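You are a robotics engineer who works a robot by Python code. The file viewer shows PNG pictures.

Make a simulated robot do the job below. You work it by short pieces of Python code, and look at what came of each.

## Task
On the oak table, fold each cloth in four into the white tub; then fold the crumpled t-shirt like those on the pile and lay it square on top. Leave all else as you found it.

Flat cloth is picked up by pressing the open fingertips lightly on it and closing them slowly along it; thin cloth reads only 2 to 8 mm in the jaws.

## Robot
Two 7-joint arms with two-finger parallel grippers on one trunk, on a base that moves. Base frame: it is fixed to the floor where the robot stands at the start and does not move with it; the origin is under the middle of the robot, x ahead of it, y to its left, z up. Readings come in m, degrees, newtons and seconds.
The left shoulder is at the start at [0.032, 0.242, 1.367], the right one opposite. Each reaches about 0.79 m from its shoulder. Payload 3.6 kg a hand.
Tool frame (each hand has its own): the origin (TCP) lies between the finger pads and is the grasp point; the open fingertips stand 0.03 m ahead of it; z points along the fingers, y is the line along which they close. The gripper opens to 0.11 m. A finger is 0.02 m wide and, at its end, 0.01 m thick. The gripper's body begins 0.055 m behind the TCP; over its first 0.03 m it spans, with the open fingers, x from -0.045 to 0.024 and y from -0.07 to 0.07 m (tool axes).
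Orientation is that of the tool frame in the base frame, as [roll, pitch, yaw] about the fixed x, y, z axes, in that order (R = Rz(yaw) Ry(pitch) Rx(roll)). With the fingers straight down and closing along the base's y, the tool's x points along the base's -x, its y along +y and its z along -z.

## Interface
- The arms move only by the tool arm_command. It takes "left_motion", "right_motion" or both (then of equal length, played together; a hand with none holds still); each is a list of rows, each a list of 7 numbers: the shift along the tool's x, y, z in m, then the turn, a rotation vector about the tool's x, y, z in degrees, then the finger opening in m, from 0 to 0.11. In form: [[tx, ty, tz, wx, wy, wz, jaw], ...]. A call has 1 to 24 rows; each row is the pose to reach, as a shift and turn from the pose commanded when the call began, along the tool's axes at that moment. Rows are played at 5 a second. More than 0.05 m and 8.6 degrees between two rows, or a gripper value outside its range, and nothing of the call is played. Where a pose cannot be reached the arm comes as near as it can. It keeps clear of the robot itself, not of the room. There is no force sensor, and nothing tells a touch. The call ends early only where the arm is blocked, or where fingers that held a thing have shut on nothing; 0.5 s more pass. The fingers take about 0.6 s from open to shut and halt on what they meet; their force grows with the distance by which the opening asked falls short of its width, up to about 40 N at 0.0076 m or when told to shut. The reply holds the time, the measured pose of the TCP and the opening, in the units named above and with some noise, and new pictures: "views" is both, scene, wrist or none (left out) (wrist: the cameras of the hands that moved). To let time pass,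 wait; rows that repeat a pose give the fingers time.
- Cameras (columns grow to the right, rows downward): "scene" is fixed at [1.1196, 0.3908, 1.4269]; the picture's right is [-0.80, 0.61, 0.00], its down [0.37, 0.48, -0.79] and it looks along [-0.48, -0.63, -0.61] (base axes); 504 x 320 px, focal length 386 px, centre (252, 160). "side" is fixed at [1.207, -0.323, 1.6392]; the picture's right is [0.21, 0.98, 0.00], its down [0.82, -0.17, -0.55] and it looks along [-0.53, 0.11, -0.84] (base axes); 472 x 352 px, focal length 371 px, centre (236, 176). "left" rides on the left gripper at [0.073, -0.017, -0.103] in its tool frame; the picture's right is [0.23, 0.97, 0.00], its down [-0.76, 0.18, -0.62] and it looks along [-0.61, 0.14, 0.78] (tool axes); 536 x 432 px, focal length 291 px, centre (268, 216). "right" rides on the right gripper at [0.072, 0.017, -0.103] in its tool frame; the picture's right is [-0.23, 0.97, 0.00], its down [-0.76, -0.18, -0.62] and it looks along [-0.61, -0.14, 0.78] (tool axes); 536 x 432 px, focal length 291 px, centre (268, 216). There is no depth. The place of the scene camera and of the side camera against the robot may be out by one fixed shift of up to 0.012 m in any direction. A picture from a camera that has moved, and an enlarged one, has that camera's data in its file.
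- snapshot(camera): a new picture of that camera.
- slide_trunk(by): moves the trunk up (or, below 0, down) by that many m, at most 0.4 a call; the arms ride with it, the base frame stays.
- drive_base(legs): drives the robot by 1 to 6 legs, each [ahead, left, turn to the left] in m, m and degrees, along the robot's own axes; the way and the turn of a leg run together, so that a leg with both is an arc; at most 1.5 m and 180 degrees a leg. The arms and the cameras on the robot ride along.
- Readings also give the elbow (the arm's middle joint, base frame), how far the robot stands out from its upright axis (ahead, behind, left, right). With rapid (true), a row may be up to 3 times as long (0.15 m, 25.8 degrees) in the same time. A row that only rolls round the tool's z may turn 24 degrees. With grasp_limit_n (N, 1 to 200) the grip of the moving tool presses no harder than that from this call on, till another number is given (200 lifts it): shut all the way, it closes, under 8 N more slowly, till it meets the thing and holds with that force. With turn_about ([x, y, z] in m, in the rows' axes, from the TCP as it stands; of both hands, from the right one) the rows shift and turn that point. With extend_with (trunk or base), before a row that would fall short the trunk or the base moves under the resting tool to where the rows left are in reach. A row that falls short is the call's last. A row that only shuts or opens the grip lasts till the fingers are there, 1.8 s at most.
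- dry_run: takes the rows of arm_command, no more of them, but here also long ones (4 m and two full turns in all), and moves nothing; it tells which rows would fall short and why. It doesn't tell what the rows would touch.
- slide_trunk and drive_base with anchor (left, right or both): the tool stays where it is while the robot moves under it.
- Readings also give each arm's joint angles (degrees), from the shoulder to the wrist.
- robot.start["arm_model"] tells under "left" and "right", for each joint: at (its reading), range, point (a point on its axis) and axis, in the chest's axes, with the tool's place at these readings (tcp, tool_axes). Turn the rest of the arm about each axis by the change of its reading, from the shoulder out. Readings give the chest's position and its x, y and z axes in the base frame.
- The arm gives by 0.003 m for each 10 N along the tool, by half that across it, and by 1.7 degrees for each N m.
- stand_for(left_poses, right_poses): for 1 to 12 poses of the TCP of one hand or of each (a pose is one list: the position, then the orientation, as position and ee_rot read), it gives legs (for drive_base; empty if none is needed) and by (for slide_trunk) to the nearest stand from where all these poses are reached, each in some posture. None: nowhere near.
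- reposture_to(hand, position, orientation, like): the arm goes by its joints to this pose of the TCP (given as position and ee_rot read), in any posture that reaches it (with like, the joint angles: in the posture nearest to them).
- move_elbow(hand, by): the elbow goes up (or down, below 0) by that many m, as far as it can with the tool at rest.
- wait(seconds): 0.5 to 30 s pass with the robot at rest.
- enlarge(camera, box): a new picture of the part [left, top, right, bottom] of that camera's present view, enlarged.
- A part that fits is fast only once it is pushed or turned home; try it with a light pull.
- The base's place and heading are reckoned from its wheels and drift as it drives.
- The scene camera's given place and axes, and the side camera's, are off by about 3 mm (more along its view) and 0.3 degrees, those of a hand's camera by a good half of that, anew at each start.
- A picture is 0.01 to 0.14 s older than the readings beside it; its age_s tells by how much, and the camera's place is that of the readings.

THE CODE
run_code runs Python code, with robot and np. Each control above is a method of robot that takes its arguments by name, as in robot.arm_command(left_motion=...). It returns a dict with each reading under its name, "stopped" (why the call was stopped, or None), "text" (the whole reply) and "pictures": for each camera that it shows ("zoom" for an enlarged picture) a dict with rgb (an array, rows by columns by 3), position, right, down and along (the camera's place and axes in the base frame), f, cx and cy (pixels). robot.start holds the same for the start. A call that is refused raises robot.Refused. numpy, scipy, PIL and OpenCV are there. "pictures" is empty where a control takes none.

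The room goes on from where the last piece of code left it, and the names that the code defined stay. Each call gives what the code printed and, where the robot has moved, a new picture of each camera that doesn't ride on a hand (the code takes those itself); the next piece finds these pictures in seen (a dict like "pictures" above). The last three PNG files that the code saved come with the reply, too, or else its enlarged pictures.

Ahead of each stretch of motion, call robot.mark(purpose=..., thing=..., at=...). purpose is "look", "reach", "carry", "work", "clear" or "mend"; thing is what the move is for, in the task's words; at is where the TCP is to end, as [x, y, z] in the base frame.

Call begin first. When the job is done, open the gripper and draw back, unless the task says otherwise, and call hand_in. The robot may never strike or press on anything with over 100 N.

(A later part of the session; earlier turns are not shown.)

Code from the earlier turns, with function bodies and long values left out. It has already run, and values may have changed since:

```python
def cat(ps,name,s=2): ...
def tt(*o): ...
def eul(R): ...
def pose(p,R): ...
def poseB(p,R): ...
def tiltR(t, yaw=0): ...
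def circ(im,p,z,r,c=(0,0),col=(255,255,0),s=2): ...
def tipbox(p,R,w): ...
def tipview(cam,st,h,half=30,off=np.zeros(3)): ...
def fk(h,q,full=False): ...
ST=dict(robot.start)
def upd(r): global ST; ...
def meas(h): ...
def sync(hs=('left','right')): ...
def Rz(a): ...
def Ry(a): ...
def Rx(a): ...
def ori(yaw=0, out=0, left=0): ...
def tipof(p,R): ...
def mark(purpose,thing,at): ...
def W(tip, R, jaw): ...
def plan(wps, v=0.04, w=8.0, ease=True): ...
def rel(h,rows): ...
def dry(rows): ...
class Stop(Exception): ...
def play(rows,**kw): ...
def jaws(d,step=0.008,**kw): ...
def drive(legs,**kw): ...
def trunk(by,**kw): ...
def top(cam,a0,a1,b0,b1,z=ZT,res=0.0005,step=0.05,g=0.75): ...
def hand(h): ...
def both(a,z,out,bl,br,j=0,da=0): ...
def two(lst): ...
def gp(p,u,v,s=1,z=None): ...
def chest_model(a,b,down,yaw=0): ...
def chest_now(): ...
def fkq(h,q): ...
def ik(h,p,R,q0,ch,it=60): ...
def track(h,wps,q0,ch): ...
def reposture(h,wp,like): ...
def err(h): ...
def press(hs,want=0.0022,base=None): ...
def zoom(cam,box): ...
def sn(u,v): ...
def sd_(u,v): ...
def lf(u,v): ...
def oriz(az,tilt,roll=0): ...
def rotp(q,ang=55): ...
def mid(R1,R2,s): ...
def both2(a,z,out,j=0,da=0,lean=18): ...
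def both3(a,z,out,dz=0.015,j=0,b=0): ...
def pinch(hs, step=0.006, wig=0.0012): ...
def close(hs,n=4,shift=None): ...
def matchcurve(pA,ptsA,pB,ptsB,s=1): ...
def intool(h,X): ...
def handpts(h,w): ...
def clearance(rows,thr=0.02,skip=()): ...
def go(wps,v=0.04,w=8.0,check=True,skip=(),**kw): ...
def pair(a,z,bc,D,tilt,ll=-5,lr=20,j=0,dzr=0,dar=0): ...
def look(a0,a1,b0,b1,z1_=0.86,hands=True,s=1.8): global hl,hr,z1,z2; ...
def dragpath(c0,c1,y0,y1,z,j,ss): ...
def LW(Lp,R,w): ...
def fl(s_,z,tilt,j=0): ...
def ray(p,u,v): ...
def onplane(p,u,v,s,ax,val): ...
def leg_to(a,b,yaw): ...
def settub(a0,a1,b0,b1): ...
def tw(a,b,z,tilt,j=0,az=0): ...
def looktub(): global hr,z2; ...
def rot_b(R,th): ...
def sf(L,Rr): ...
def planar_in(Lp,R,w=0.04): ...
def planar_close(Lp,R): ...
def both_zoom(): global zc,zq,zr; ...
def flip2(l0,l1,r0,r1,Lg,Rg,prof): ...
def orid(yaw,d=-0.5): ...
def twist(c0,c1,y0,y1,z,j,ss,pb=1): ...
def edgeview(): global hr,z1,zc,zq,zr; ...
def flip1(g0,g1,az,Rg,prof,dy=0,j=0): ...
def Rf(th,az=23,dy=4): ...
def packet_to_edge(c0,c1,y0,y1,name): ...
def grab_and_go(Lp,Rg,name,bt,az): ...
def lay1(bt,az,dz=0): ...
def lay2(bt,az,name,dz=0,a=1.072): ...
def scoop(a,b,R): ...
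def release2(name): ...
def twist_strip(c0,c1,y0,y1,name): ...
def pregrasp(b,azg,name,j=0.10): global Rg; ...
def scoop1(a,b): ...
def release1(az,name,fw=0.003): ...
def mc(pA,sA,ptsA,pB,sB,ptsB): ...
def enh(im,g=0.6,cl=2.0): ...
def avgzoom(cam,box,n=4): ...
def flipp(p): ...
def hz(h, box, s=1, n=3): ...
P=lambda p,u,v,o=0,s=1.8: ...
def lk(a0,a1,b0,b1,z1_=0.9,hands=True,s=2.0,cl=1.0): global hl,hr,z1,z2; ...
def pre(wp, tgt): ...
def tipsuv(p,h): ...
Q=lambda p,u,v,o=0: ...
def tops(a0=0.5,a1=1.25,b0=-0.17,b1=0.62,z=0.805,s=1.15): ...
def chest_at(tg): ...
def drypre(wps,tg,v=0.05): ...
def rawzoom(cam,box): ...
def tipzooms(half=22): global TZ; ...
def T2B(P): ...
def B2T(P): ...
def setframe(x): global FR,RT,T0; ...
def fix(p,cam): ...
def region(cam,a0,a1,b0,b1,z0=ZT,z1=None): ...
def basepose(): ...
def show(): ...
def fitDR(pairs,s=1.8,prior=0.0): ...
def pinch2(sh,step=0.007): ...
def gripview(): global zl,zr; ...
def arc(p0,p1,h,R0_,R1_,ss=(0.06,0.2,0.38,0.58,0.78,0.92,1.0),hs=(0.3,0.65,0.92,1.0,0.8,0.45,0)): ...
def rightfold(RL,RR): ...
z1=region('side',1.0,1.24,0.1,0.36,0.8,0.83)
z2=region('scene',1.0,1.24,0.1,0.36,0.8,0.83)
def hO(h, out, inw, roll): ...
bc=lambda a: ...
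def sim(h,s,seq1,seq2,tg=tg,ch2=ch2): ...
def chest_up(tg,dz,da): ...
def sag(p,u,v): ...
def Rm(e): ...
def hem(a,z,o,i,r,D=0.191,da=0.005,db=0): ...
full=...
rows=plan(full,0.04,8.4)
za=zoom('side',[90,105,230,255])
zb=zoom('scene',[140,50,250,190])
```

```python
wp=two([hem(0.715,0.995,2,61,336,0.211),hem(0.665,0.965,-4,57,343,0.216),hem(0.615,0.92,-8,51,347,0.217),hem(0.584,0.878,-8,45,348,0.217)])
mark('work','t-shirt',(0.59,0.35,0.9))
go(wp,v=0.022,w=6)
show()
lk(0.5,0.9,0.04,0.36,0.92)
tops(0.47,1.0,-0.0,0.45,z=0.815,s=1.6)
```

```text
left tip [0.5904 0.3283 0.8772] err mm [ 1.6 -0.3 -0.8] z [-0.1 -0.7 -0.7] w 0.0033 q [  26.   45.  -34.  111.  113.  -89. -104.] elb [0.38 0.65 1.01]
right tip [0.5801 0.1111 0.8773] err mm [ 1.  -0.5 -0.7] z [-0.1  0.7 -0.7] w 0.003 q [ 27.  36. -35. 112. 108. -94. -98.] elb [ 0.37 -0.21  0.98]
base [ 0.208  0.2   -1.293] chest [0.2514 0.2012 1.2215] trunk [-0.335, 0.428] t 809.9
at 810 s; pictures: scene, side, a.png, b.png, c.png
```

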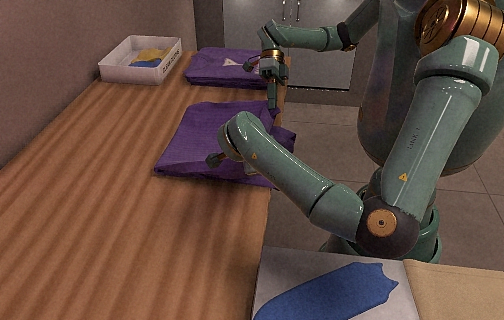

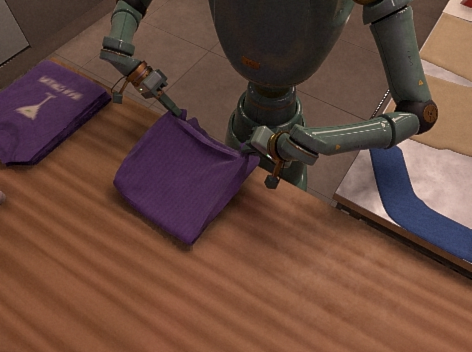

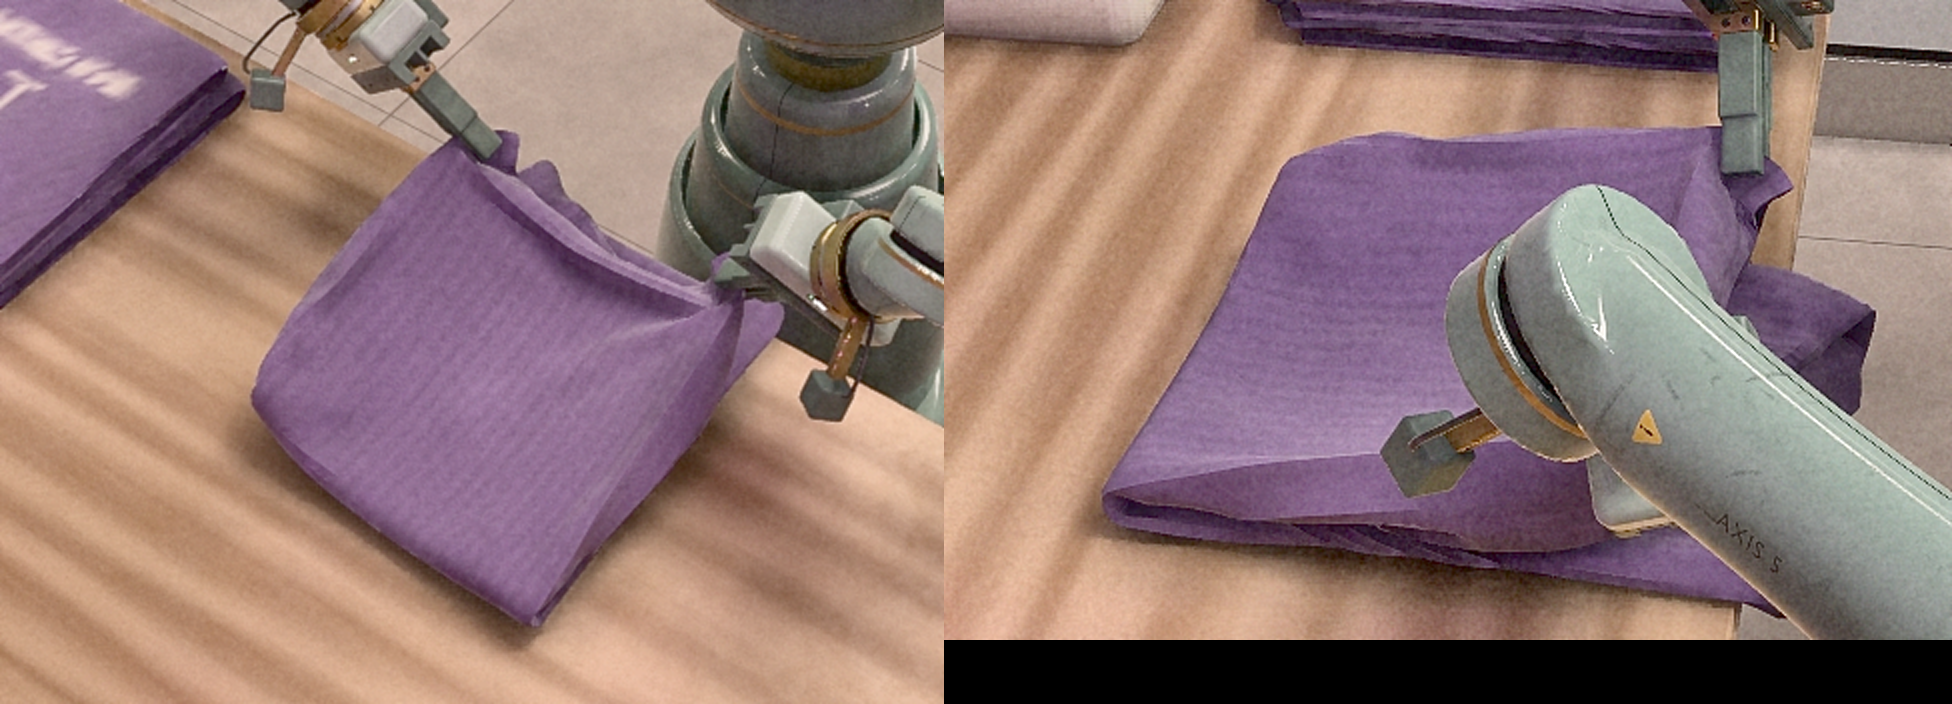

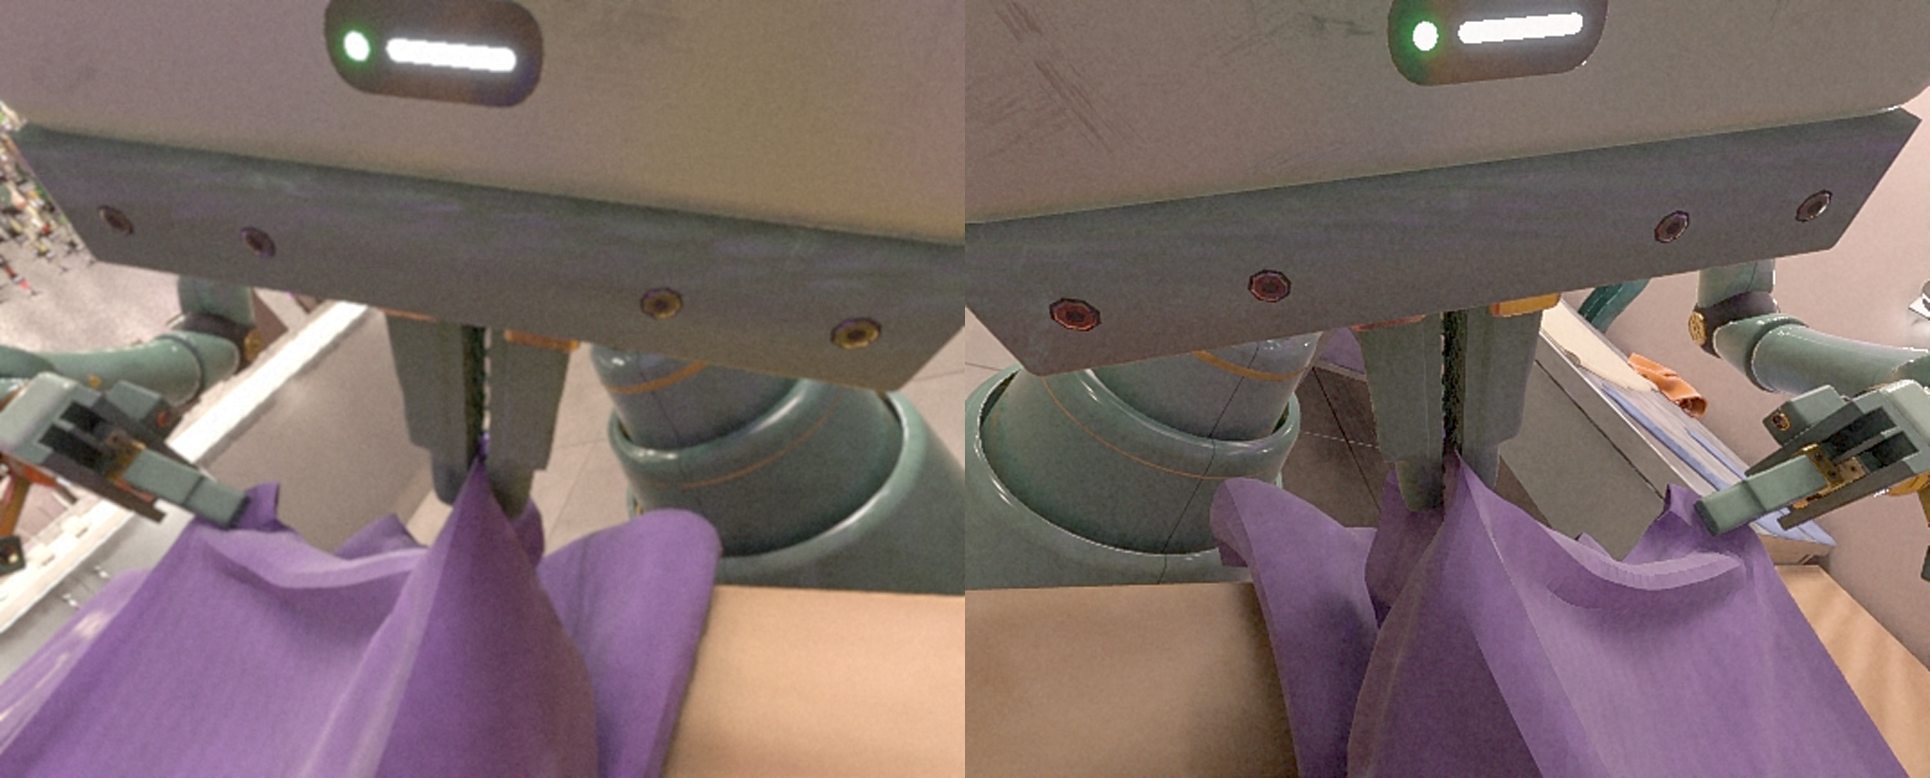

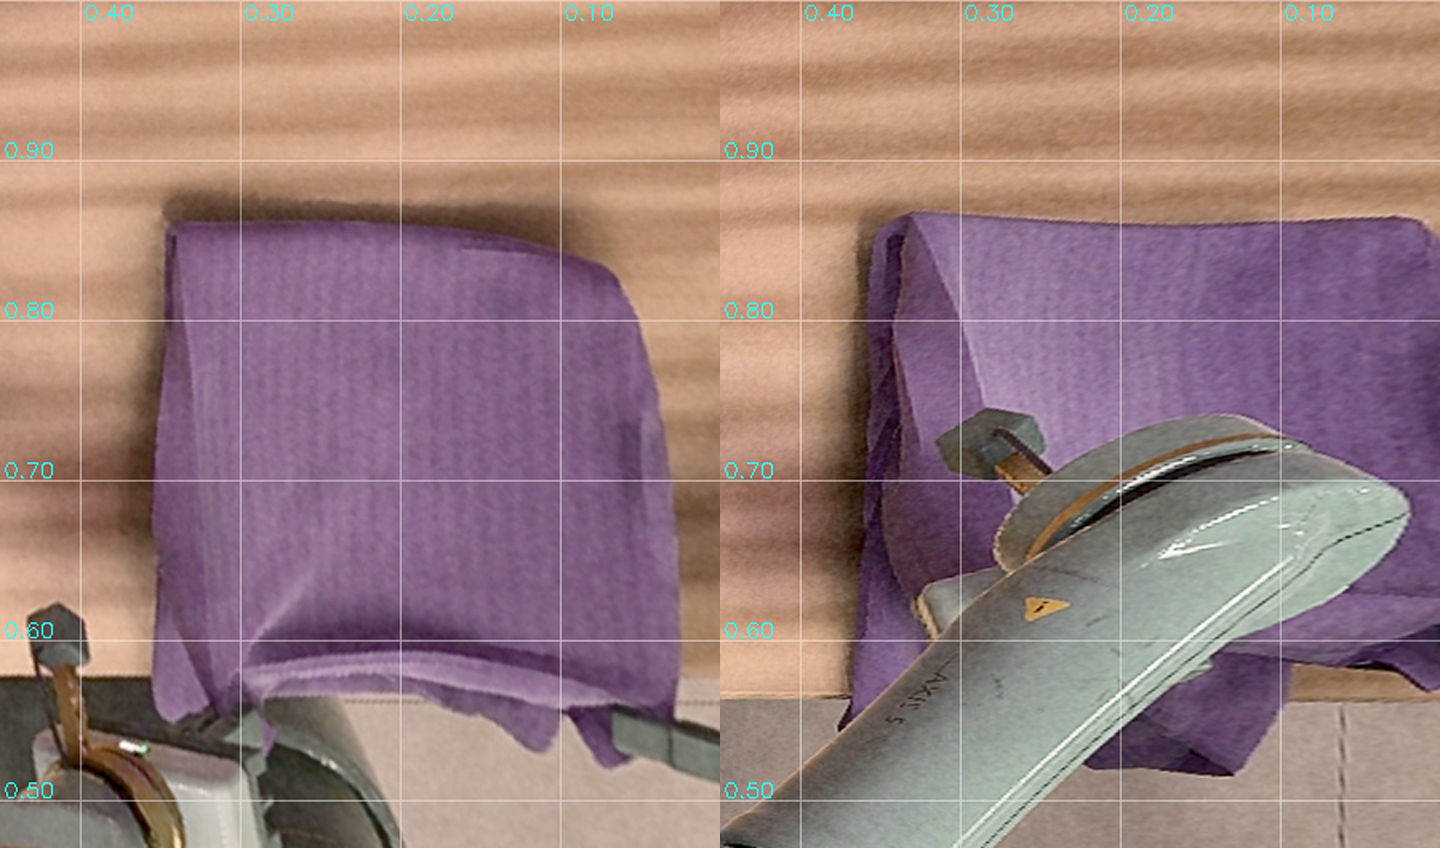

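```python
wp=two([hem(0.57,0.858,-10,43,349,0.224),hem(0.561,0.838,-12,41,350,0.23)])
mark('work','t-shirt',(0.57,0.355,0.86))
go(wp,v=0.013,w=5)
show()
lk(0.5,0.9,0.04,0.36,0.88)
tops(0.47,1.0,-0.0,0.45,z=0.82,s=1.6)
```

```text
left tip [0.5677 0.3357 0.8373] err mm [ 1.8 -0.3 -0.7] z [-0.16 -0.65 -0.75] w 0.0033 q [  24.   45.  -36.  110.  110.  -90. -106.] elb [0.37 0.65 1.  ]
right tip [0.5573 0.106  0.8378] err mm [ 1.3 -0.  -0.3] z [-0.16  0.65 -0.74] w 0.003 q [  25.   36.  -38.  110.  106.  -95. -100.] elb [ 0.36 -0.21  0.98]
base [ 0.208  0.2   -1.293] chest [0.2514 0.2013 1.2215] trunk [-0.335, 0.428] t 811.5
at 812 s; pictures: scene, side, a.png, b.png, c.png
```

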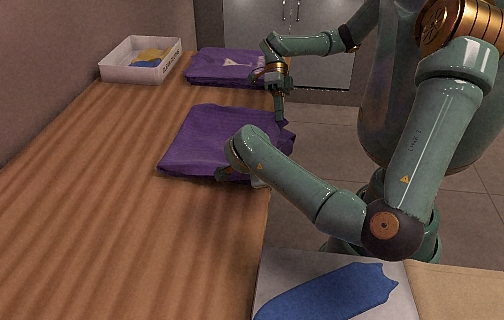

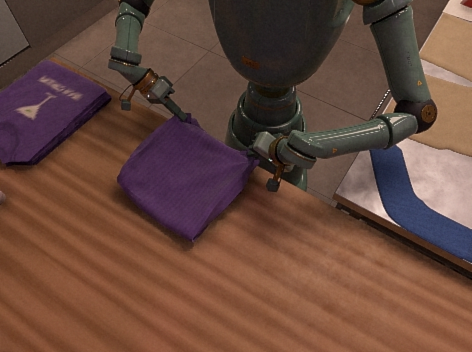

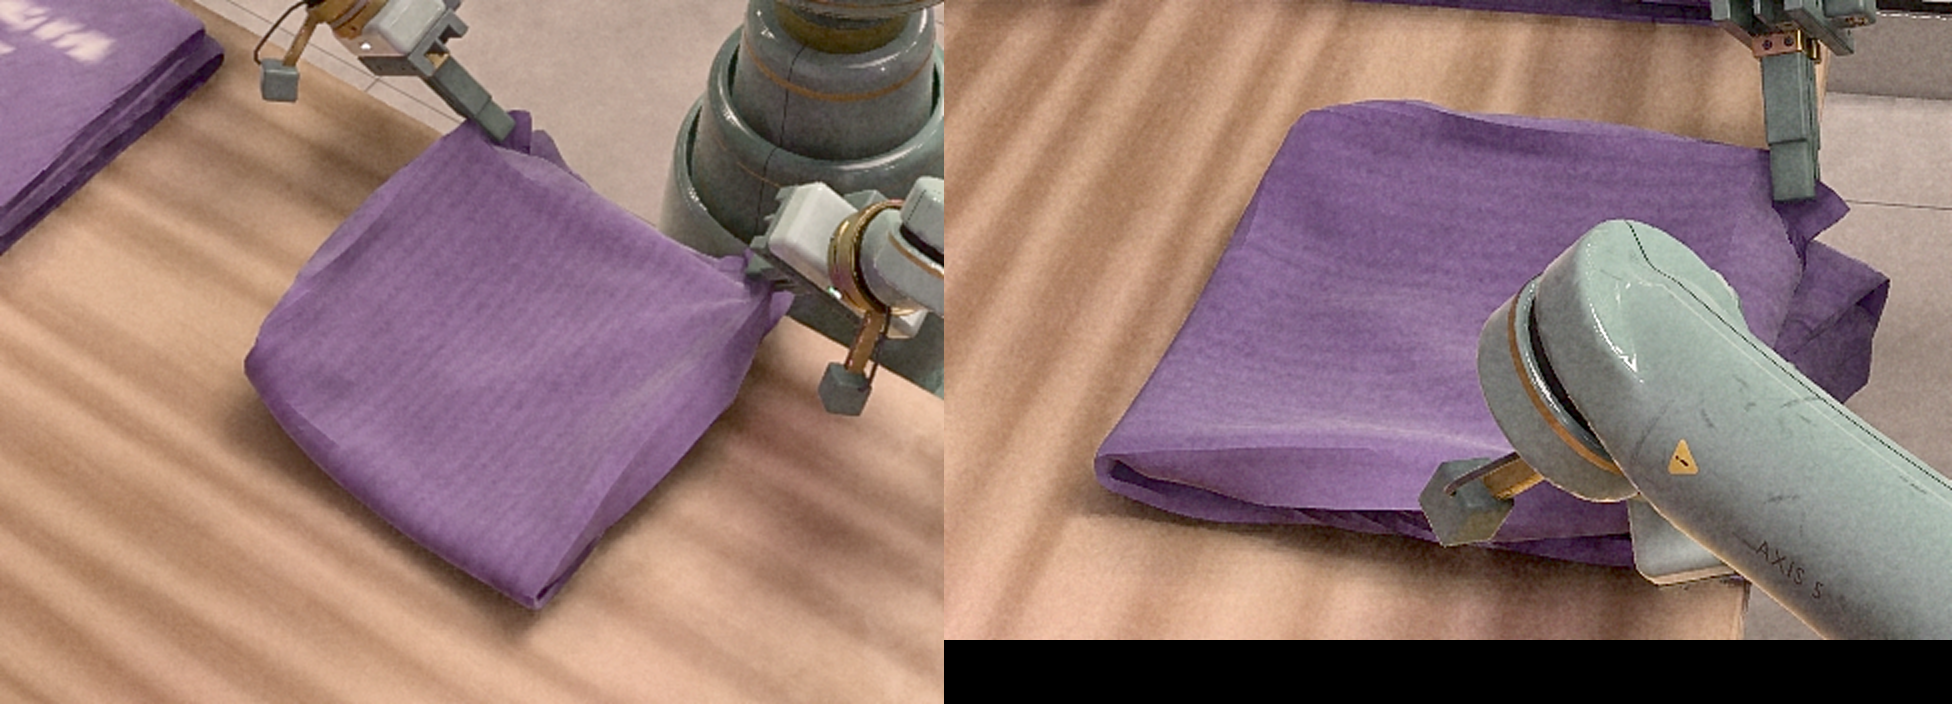

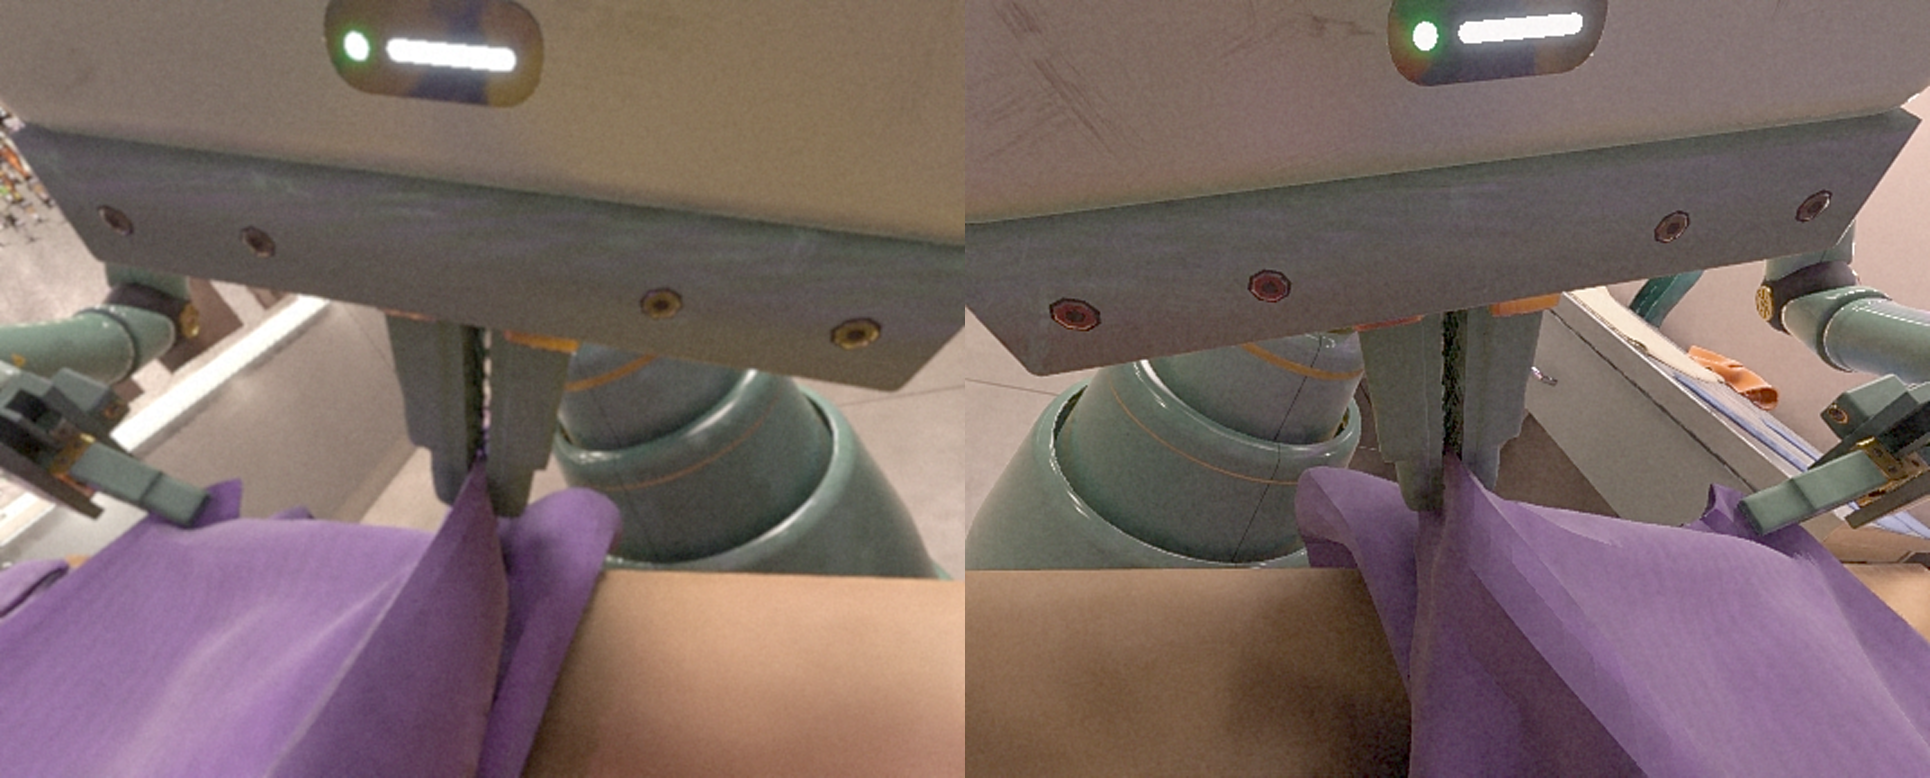

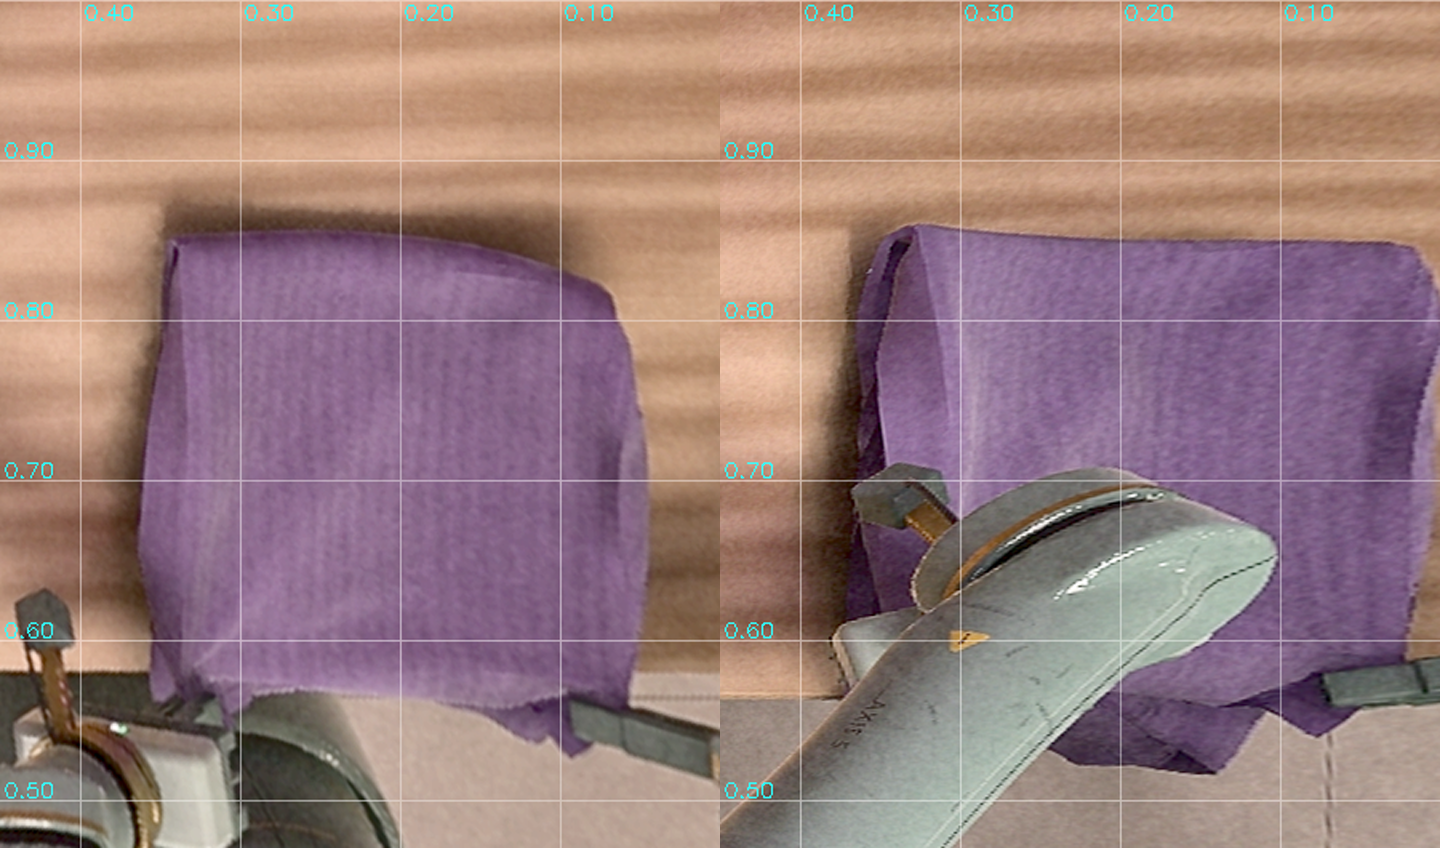

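```python
print(tt(P(z1,262,335,0,2),P(z2,1305,115,944,2)),tt(P(z1,298,275,0,2),P(z2,1400,101,944,2)),tt(P(z1,532,600,0,2),P(z2,1100,452,944,2)))
za=zoom('side',[105,105,215,205]);zb=zoom('scene',[150,95,240,185])
cat([enh(za['rgb'],0.5,2.5),enh(zb['rgb'],0.55,2.5)],'a.png',2)
```

```text
(array([0.8152, 0.1033, 0.873 ]), array([0.0041, 0.0041])) (array([0.7683, 0.0935, 0.8786]), array([0.0033, 0.0033])) (array([0.8518, 0.3422, 0.8331]), array([0.0004, 0.0004]))
at 812 s; pictures: a.png
```

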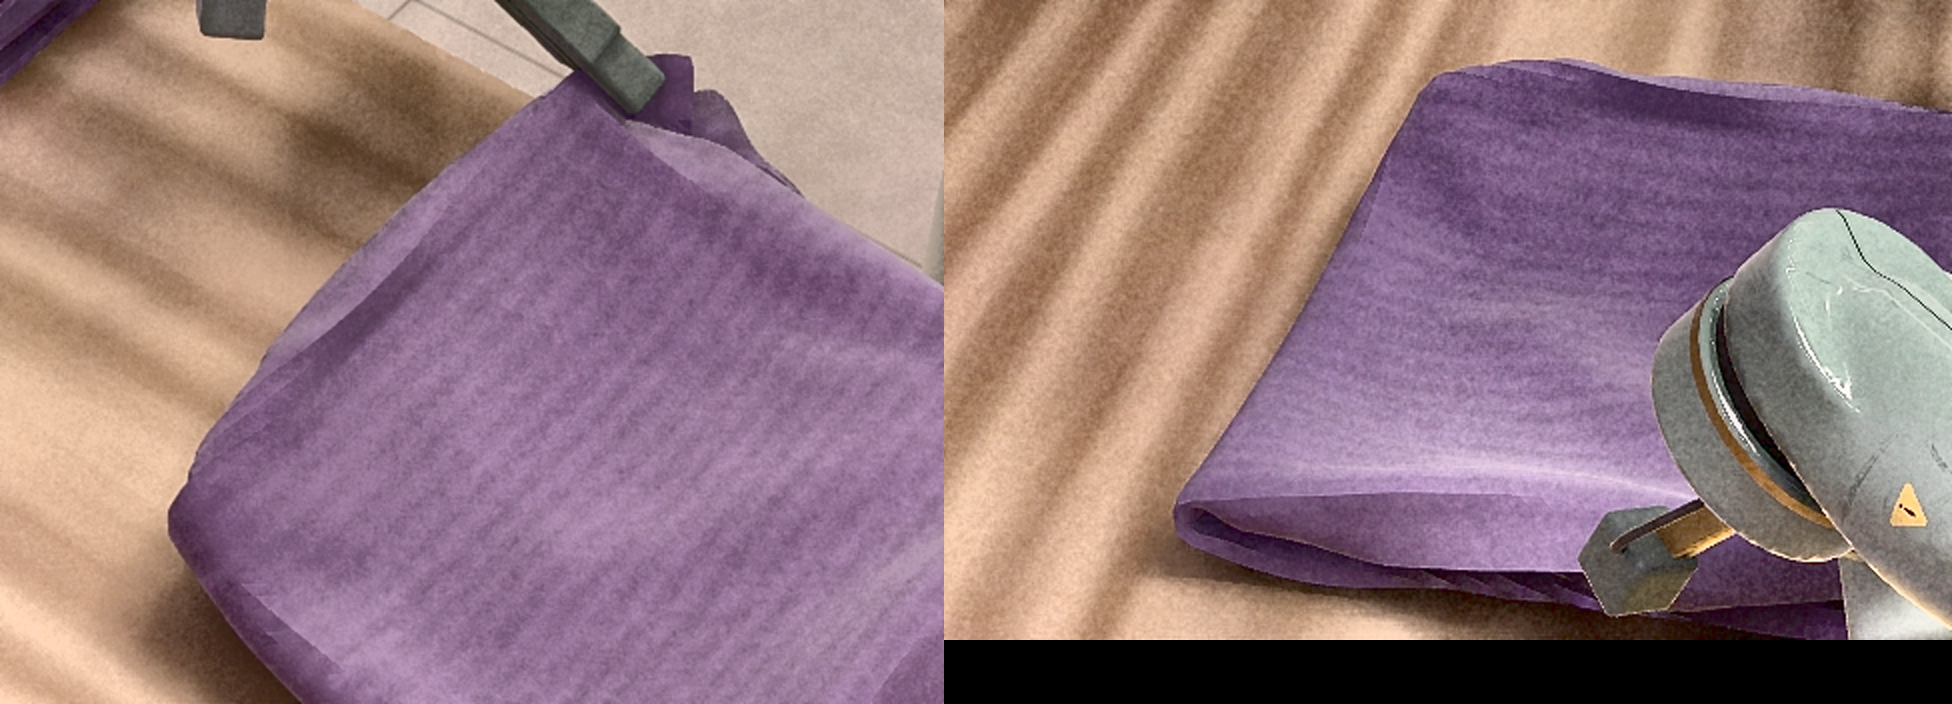

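```python
def hemj(a,z,o,i,r,D,j):
    l,r_=hem(a,z,o,i,r,D);return ((l[0],l[1],j),(r_[0],r_[1],j))
wp=two([hemj(0.561,0.838,-12,41,350,0.232,0.018),hemj(0.56,0.845,-11,42,349,0.262,0.026),hemj(0.55,0.868,0,44,340,0.32,0.036)])
mark('clear','t-shirt',(0.55,0.40,0.89))
go(wp,v=[0.01,0.01,0.02],w=6)
show()
lk(0.5,0.9,0.04,0.36,0.88)
tops(0.47,1.0,-0.0,0.45,z=0.82,s=1.6)
```

```text
left tip [0.5551 0.3817 0.8673] err mm [ 0.2  0.2 -0.7] z [-0.   -0.69 -0.72] w 0.0363 q [  10.   57.  -24.  120.  110.  -77. -108.] elb [0.32 0.7  1.04]
right tip [0.5459 0.0616 0.8676] err mm [ 1.   0.2 -0.4] z [-0.    0.69 -0.72] w 0.036 q [ 13.  46. -26. 122. 104. -86. -99.] elb [ 0.31 -0.26  1.  ]
base [ 0.208  0.2   -1.293] chest [0.251  0.2012 1.2217] trunk [-0.335, 0.428] t 813.8
at 814 s; pictures: scene, side, a.png, b.png, c.png
```

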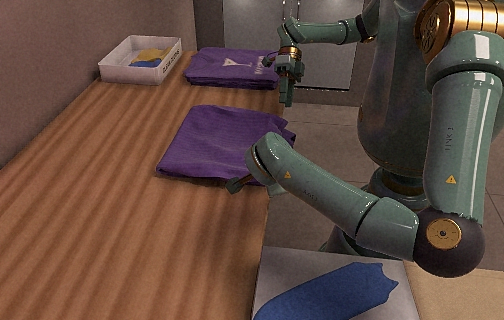

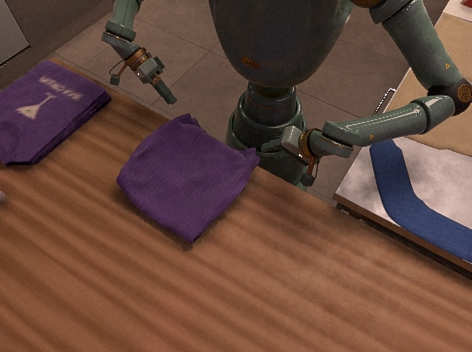

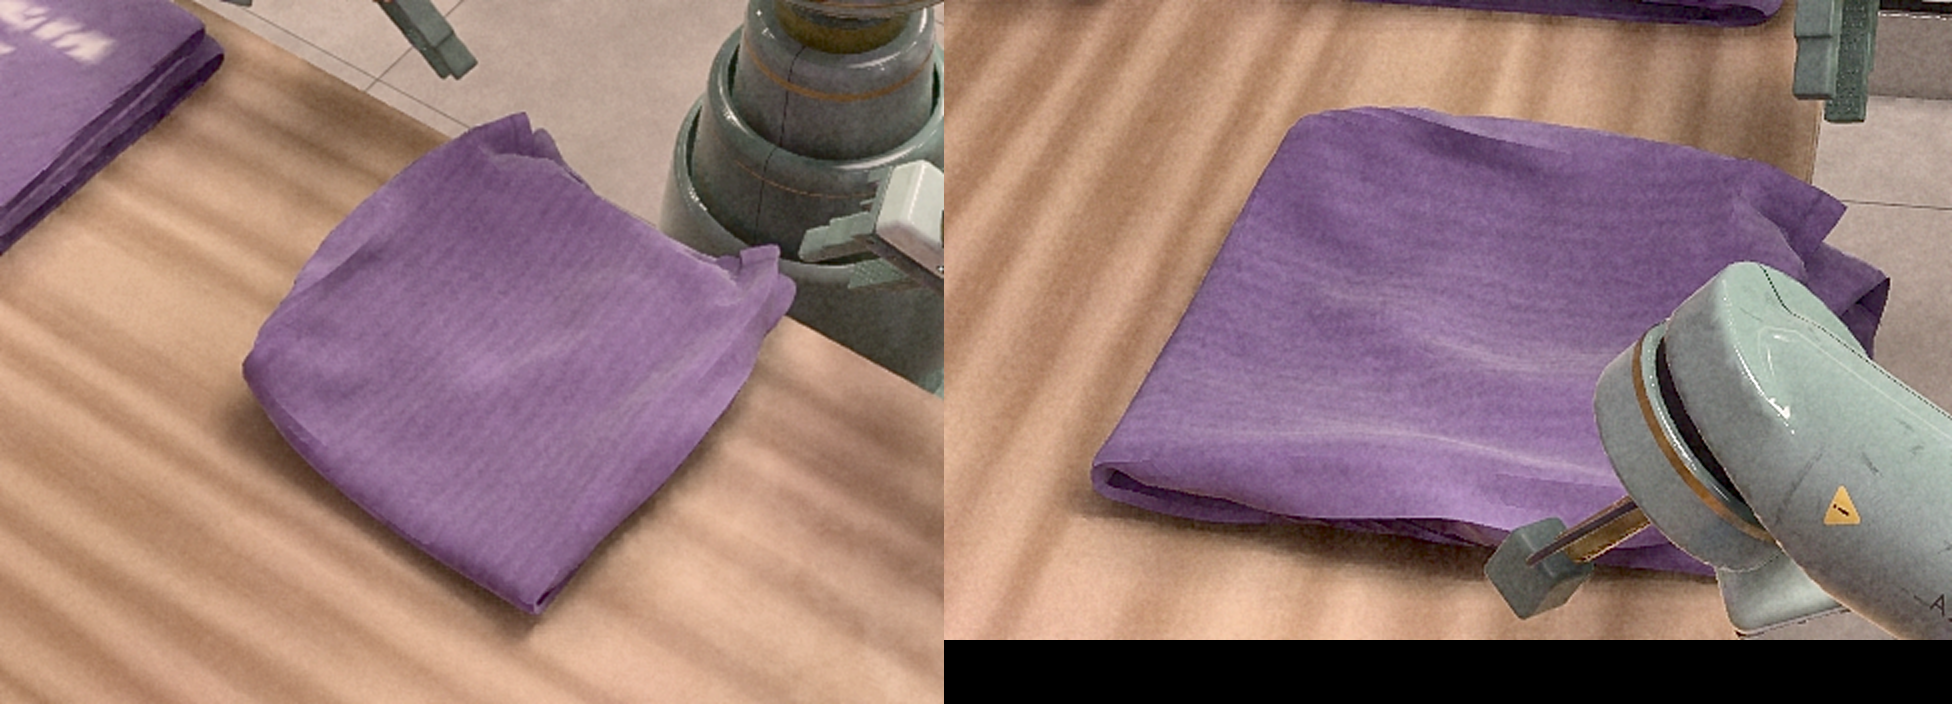

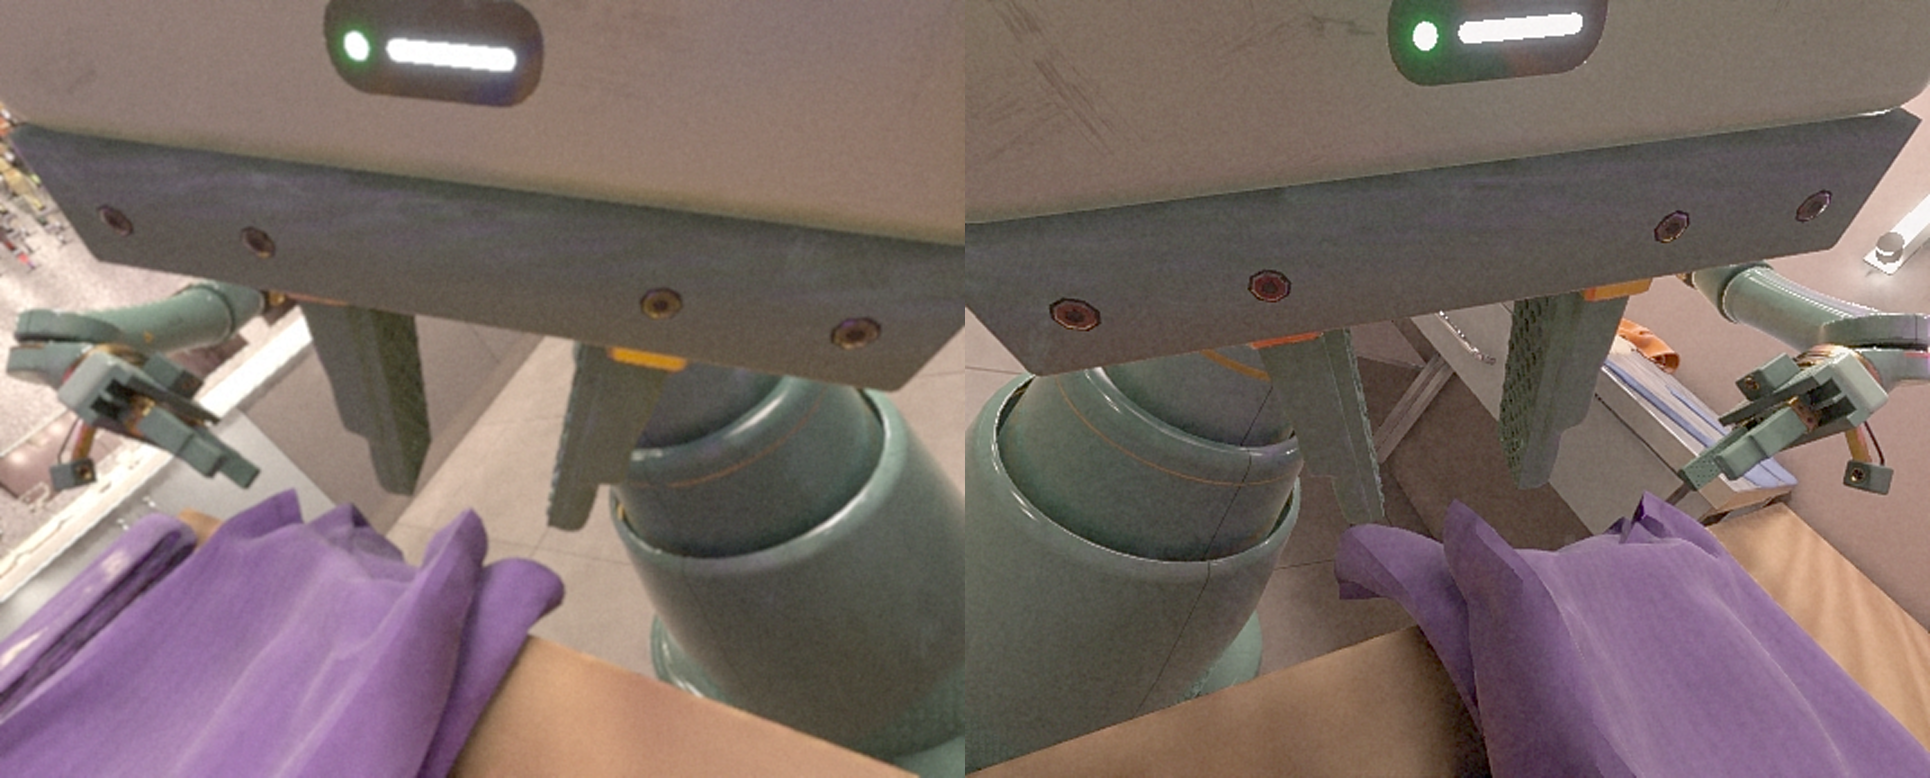

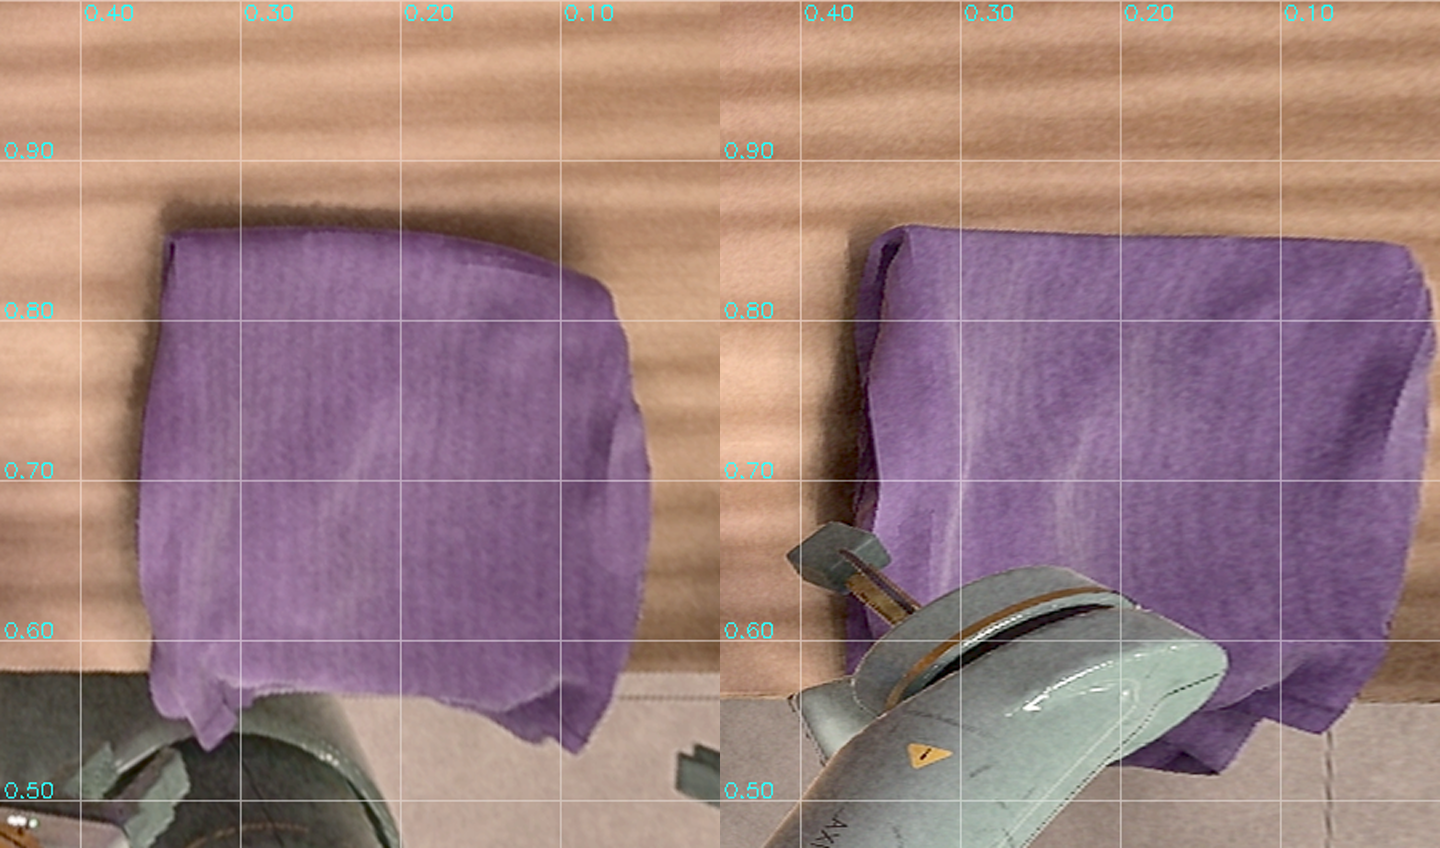

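```python
Rp=hO('right',12,56,272)
wp={'right':[W((0.63,0.02,0.895),hO('right',6,50,308),0.06),W((0.735,0.0,0.89),Rp,0.09)]}
mark('reach','t-shirt',(0.73,-0.025,0.907))
go(wp,v=0.04,w=8.4)
show()
hr=flipp(hand('right'));cat([enh(hr['rgb'],0.6,1.5)],'b.png',2.6)
```

```text
left tip [0.5558 0.3816 0.8668] err mm [ 0.9  0.1 -1.2] z [-0.   -0.69 -0.72] w 0.0363 q [  10.   57.  -24.  120.  110.  -77. -108.] elb [0.32 0.7  1.04]
right tip [0.7367 0.0001 0.8896] err mm [ 1.9  0.1 -0.5] z [ 0.11  0.83 -0.55] w 0.0901 q [ 41.  38. -32.  75. 127. -88. -61.] elb [ 0.42 -0.23  1.02]
base [ 0.208  0.2   -1.293] chest [0.2515 0.2012 1.2217] trunk [-0.335, 0.428] t 816.0
at 816 s; pictures: scene, side, b.png
```

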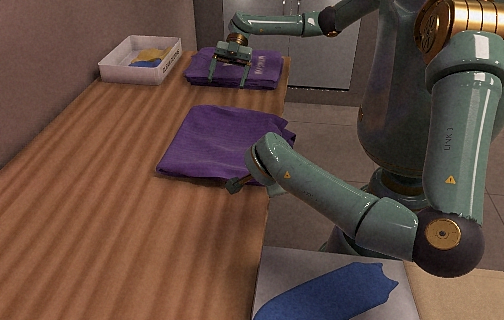

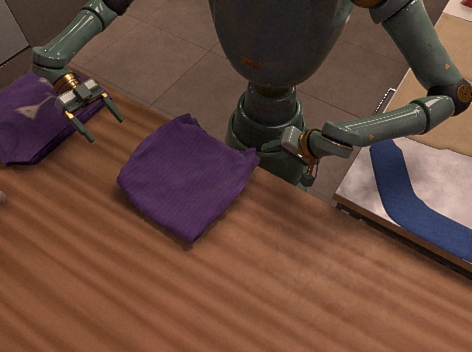

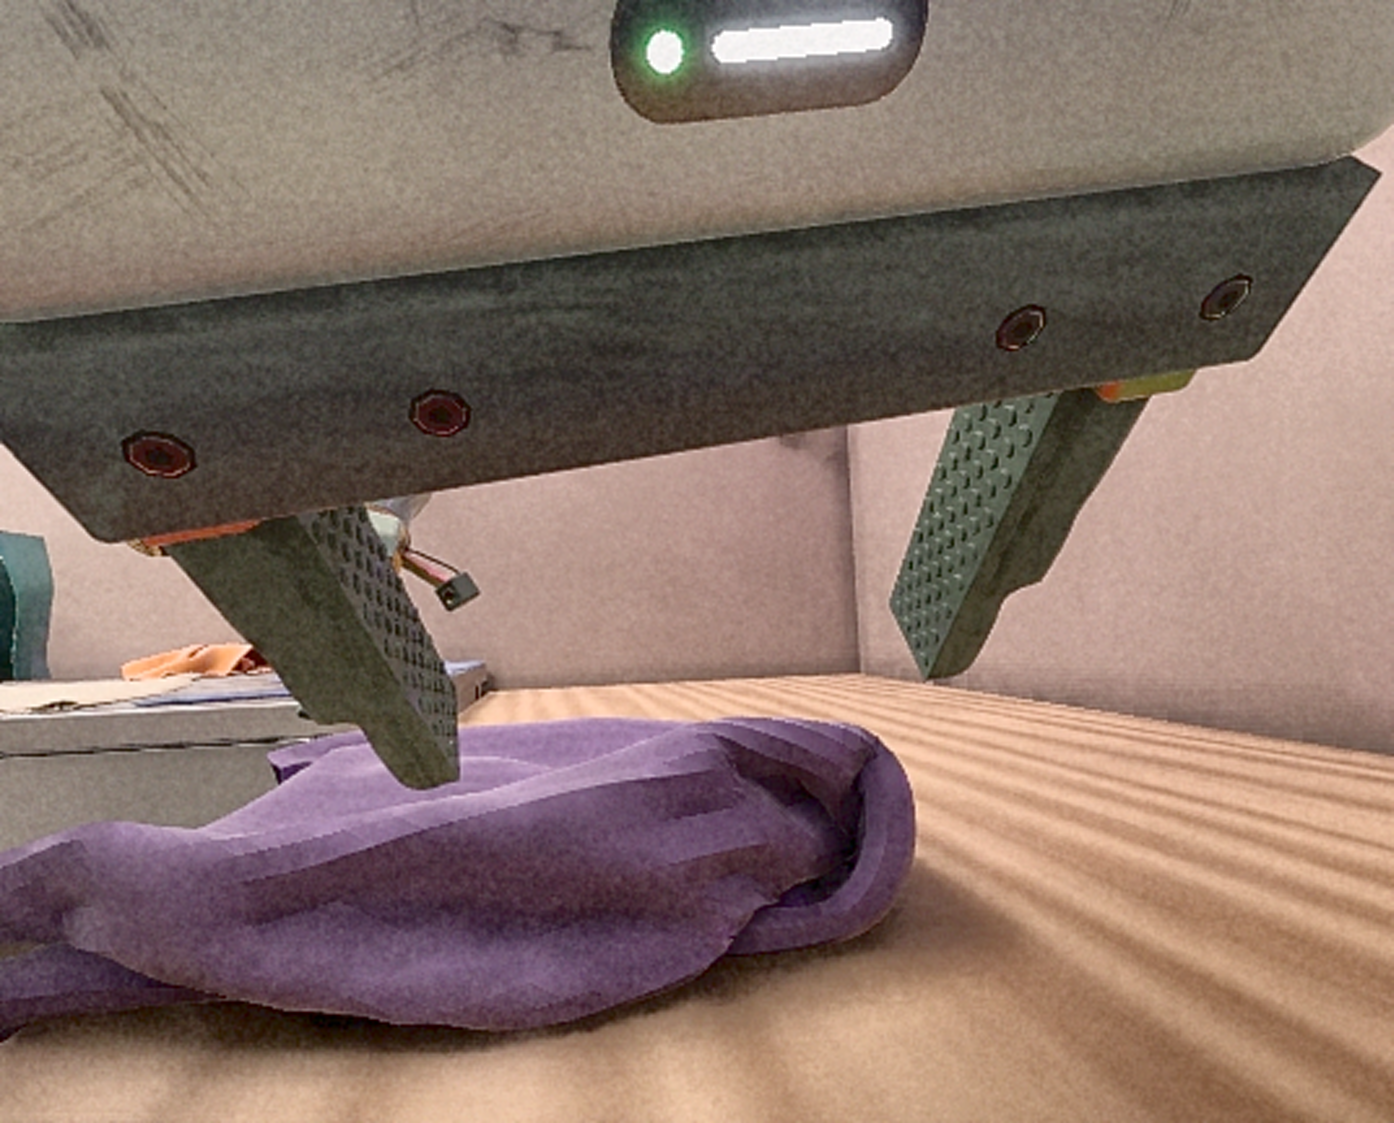

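```python
za=hz('right',[0,690,520,1080],2.6);zb=hz('right',[450,690,970,1080],2.6)
cat([enh(za['rgb'],0.5,3),enh(zb['rgb'],0.5,3)],'b.png',1.8)
z2=region('scene',0.62,0.88,0.3,0.38,0.8,0.86);z1=region('side',0.52,0.88,0.27,0.38,0.8,0.86)
cat([enh(z1['rgb'],0.5,3),enh(z2['rgb'],0.5,3)],'a.png',2)
```

```text
at 816 s; pictures: b.png, a.png
```

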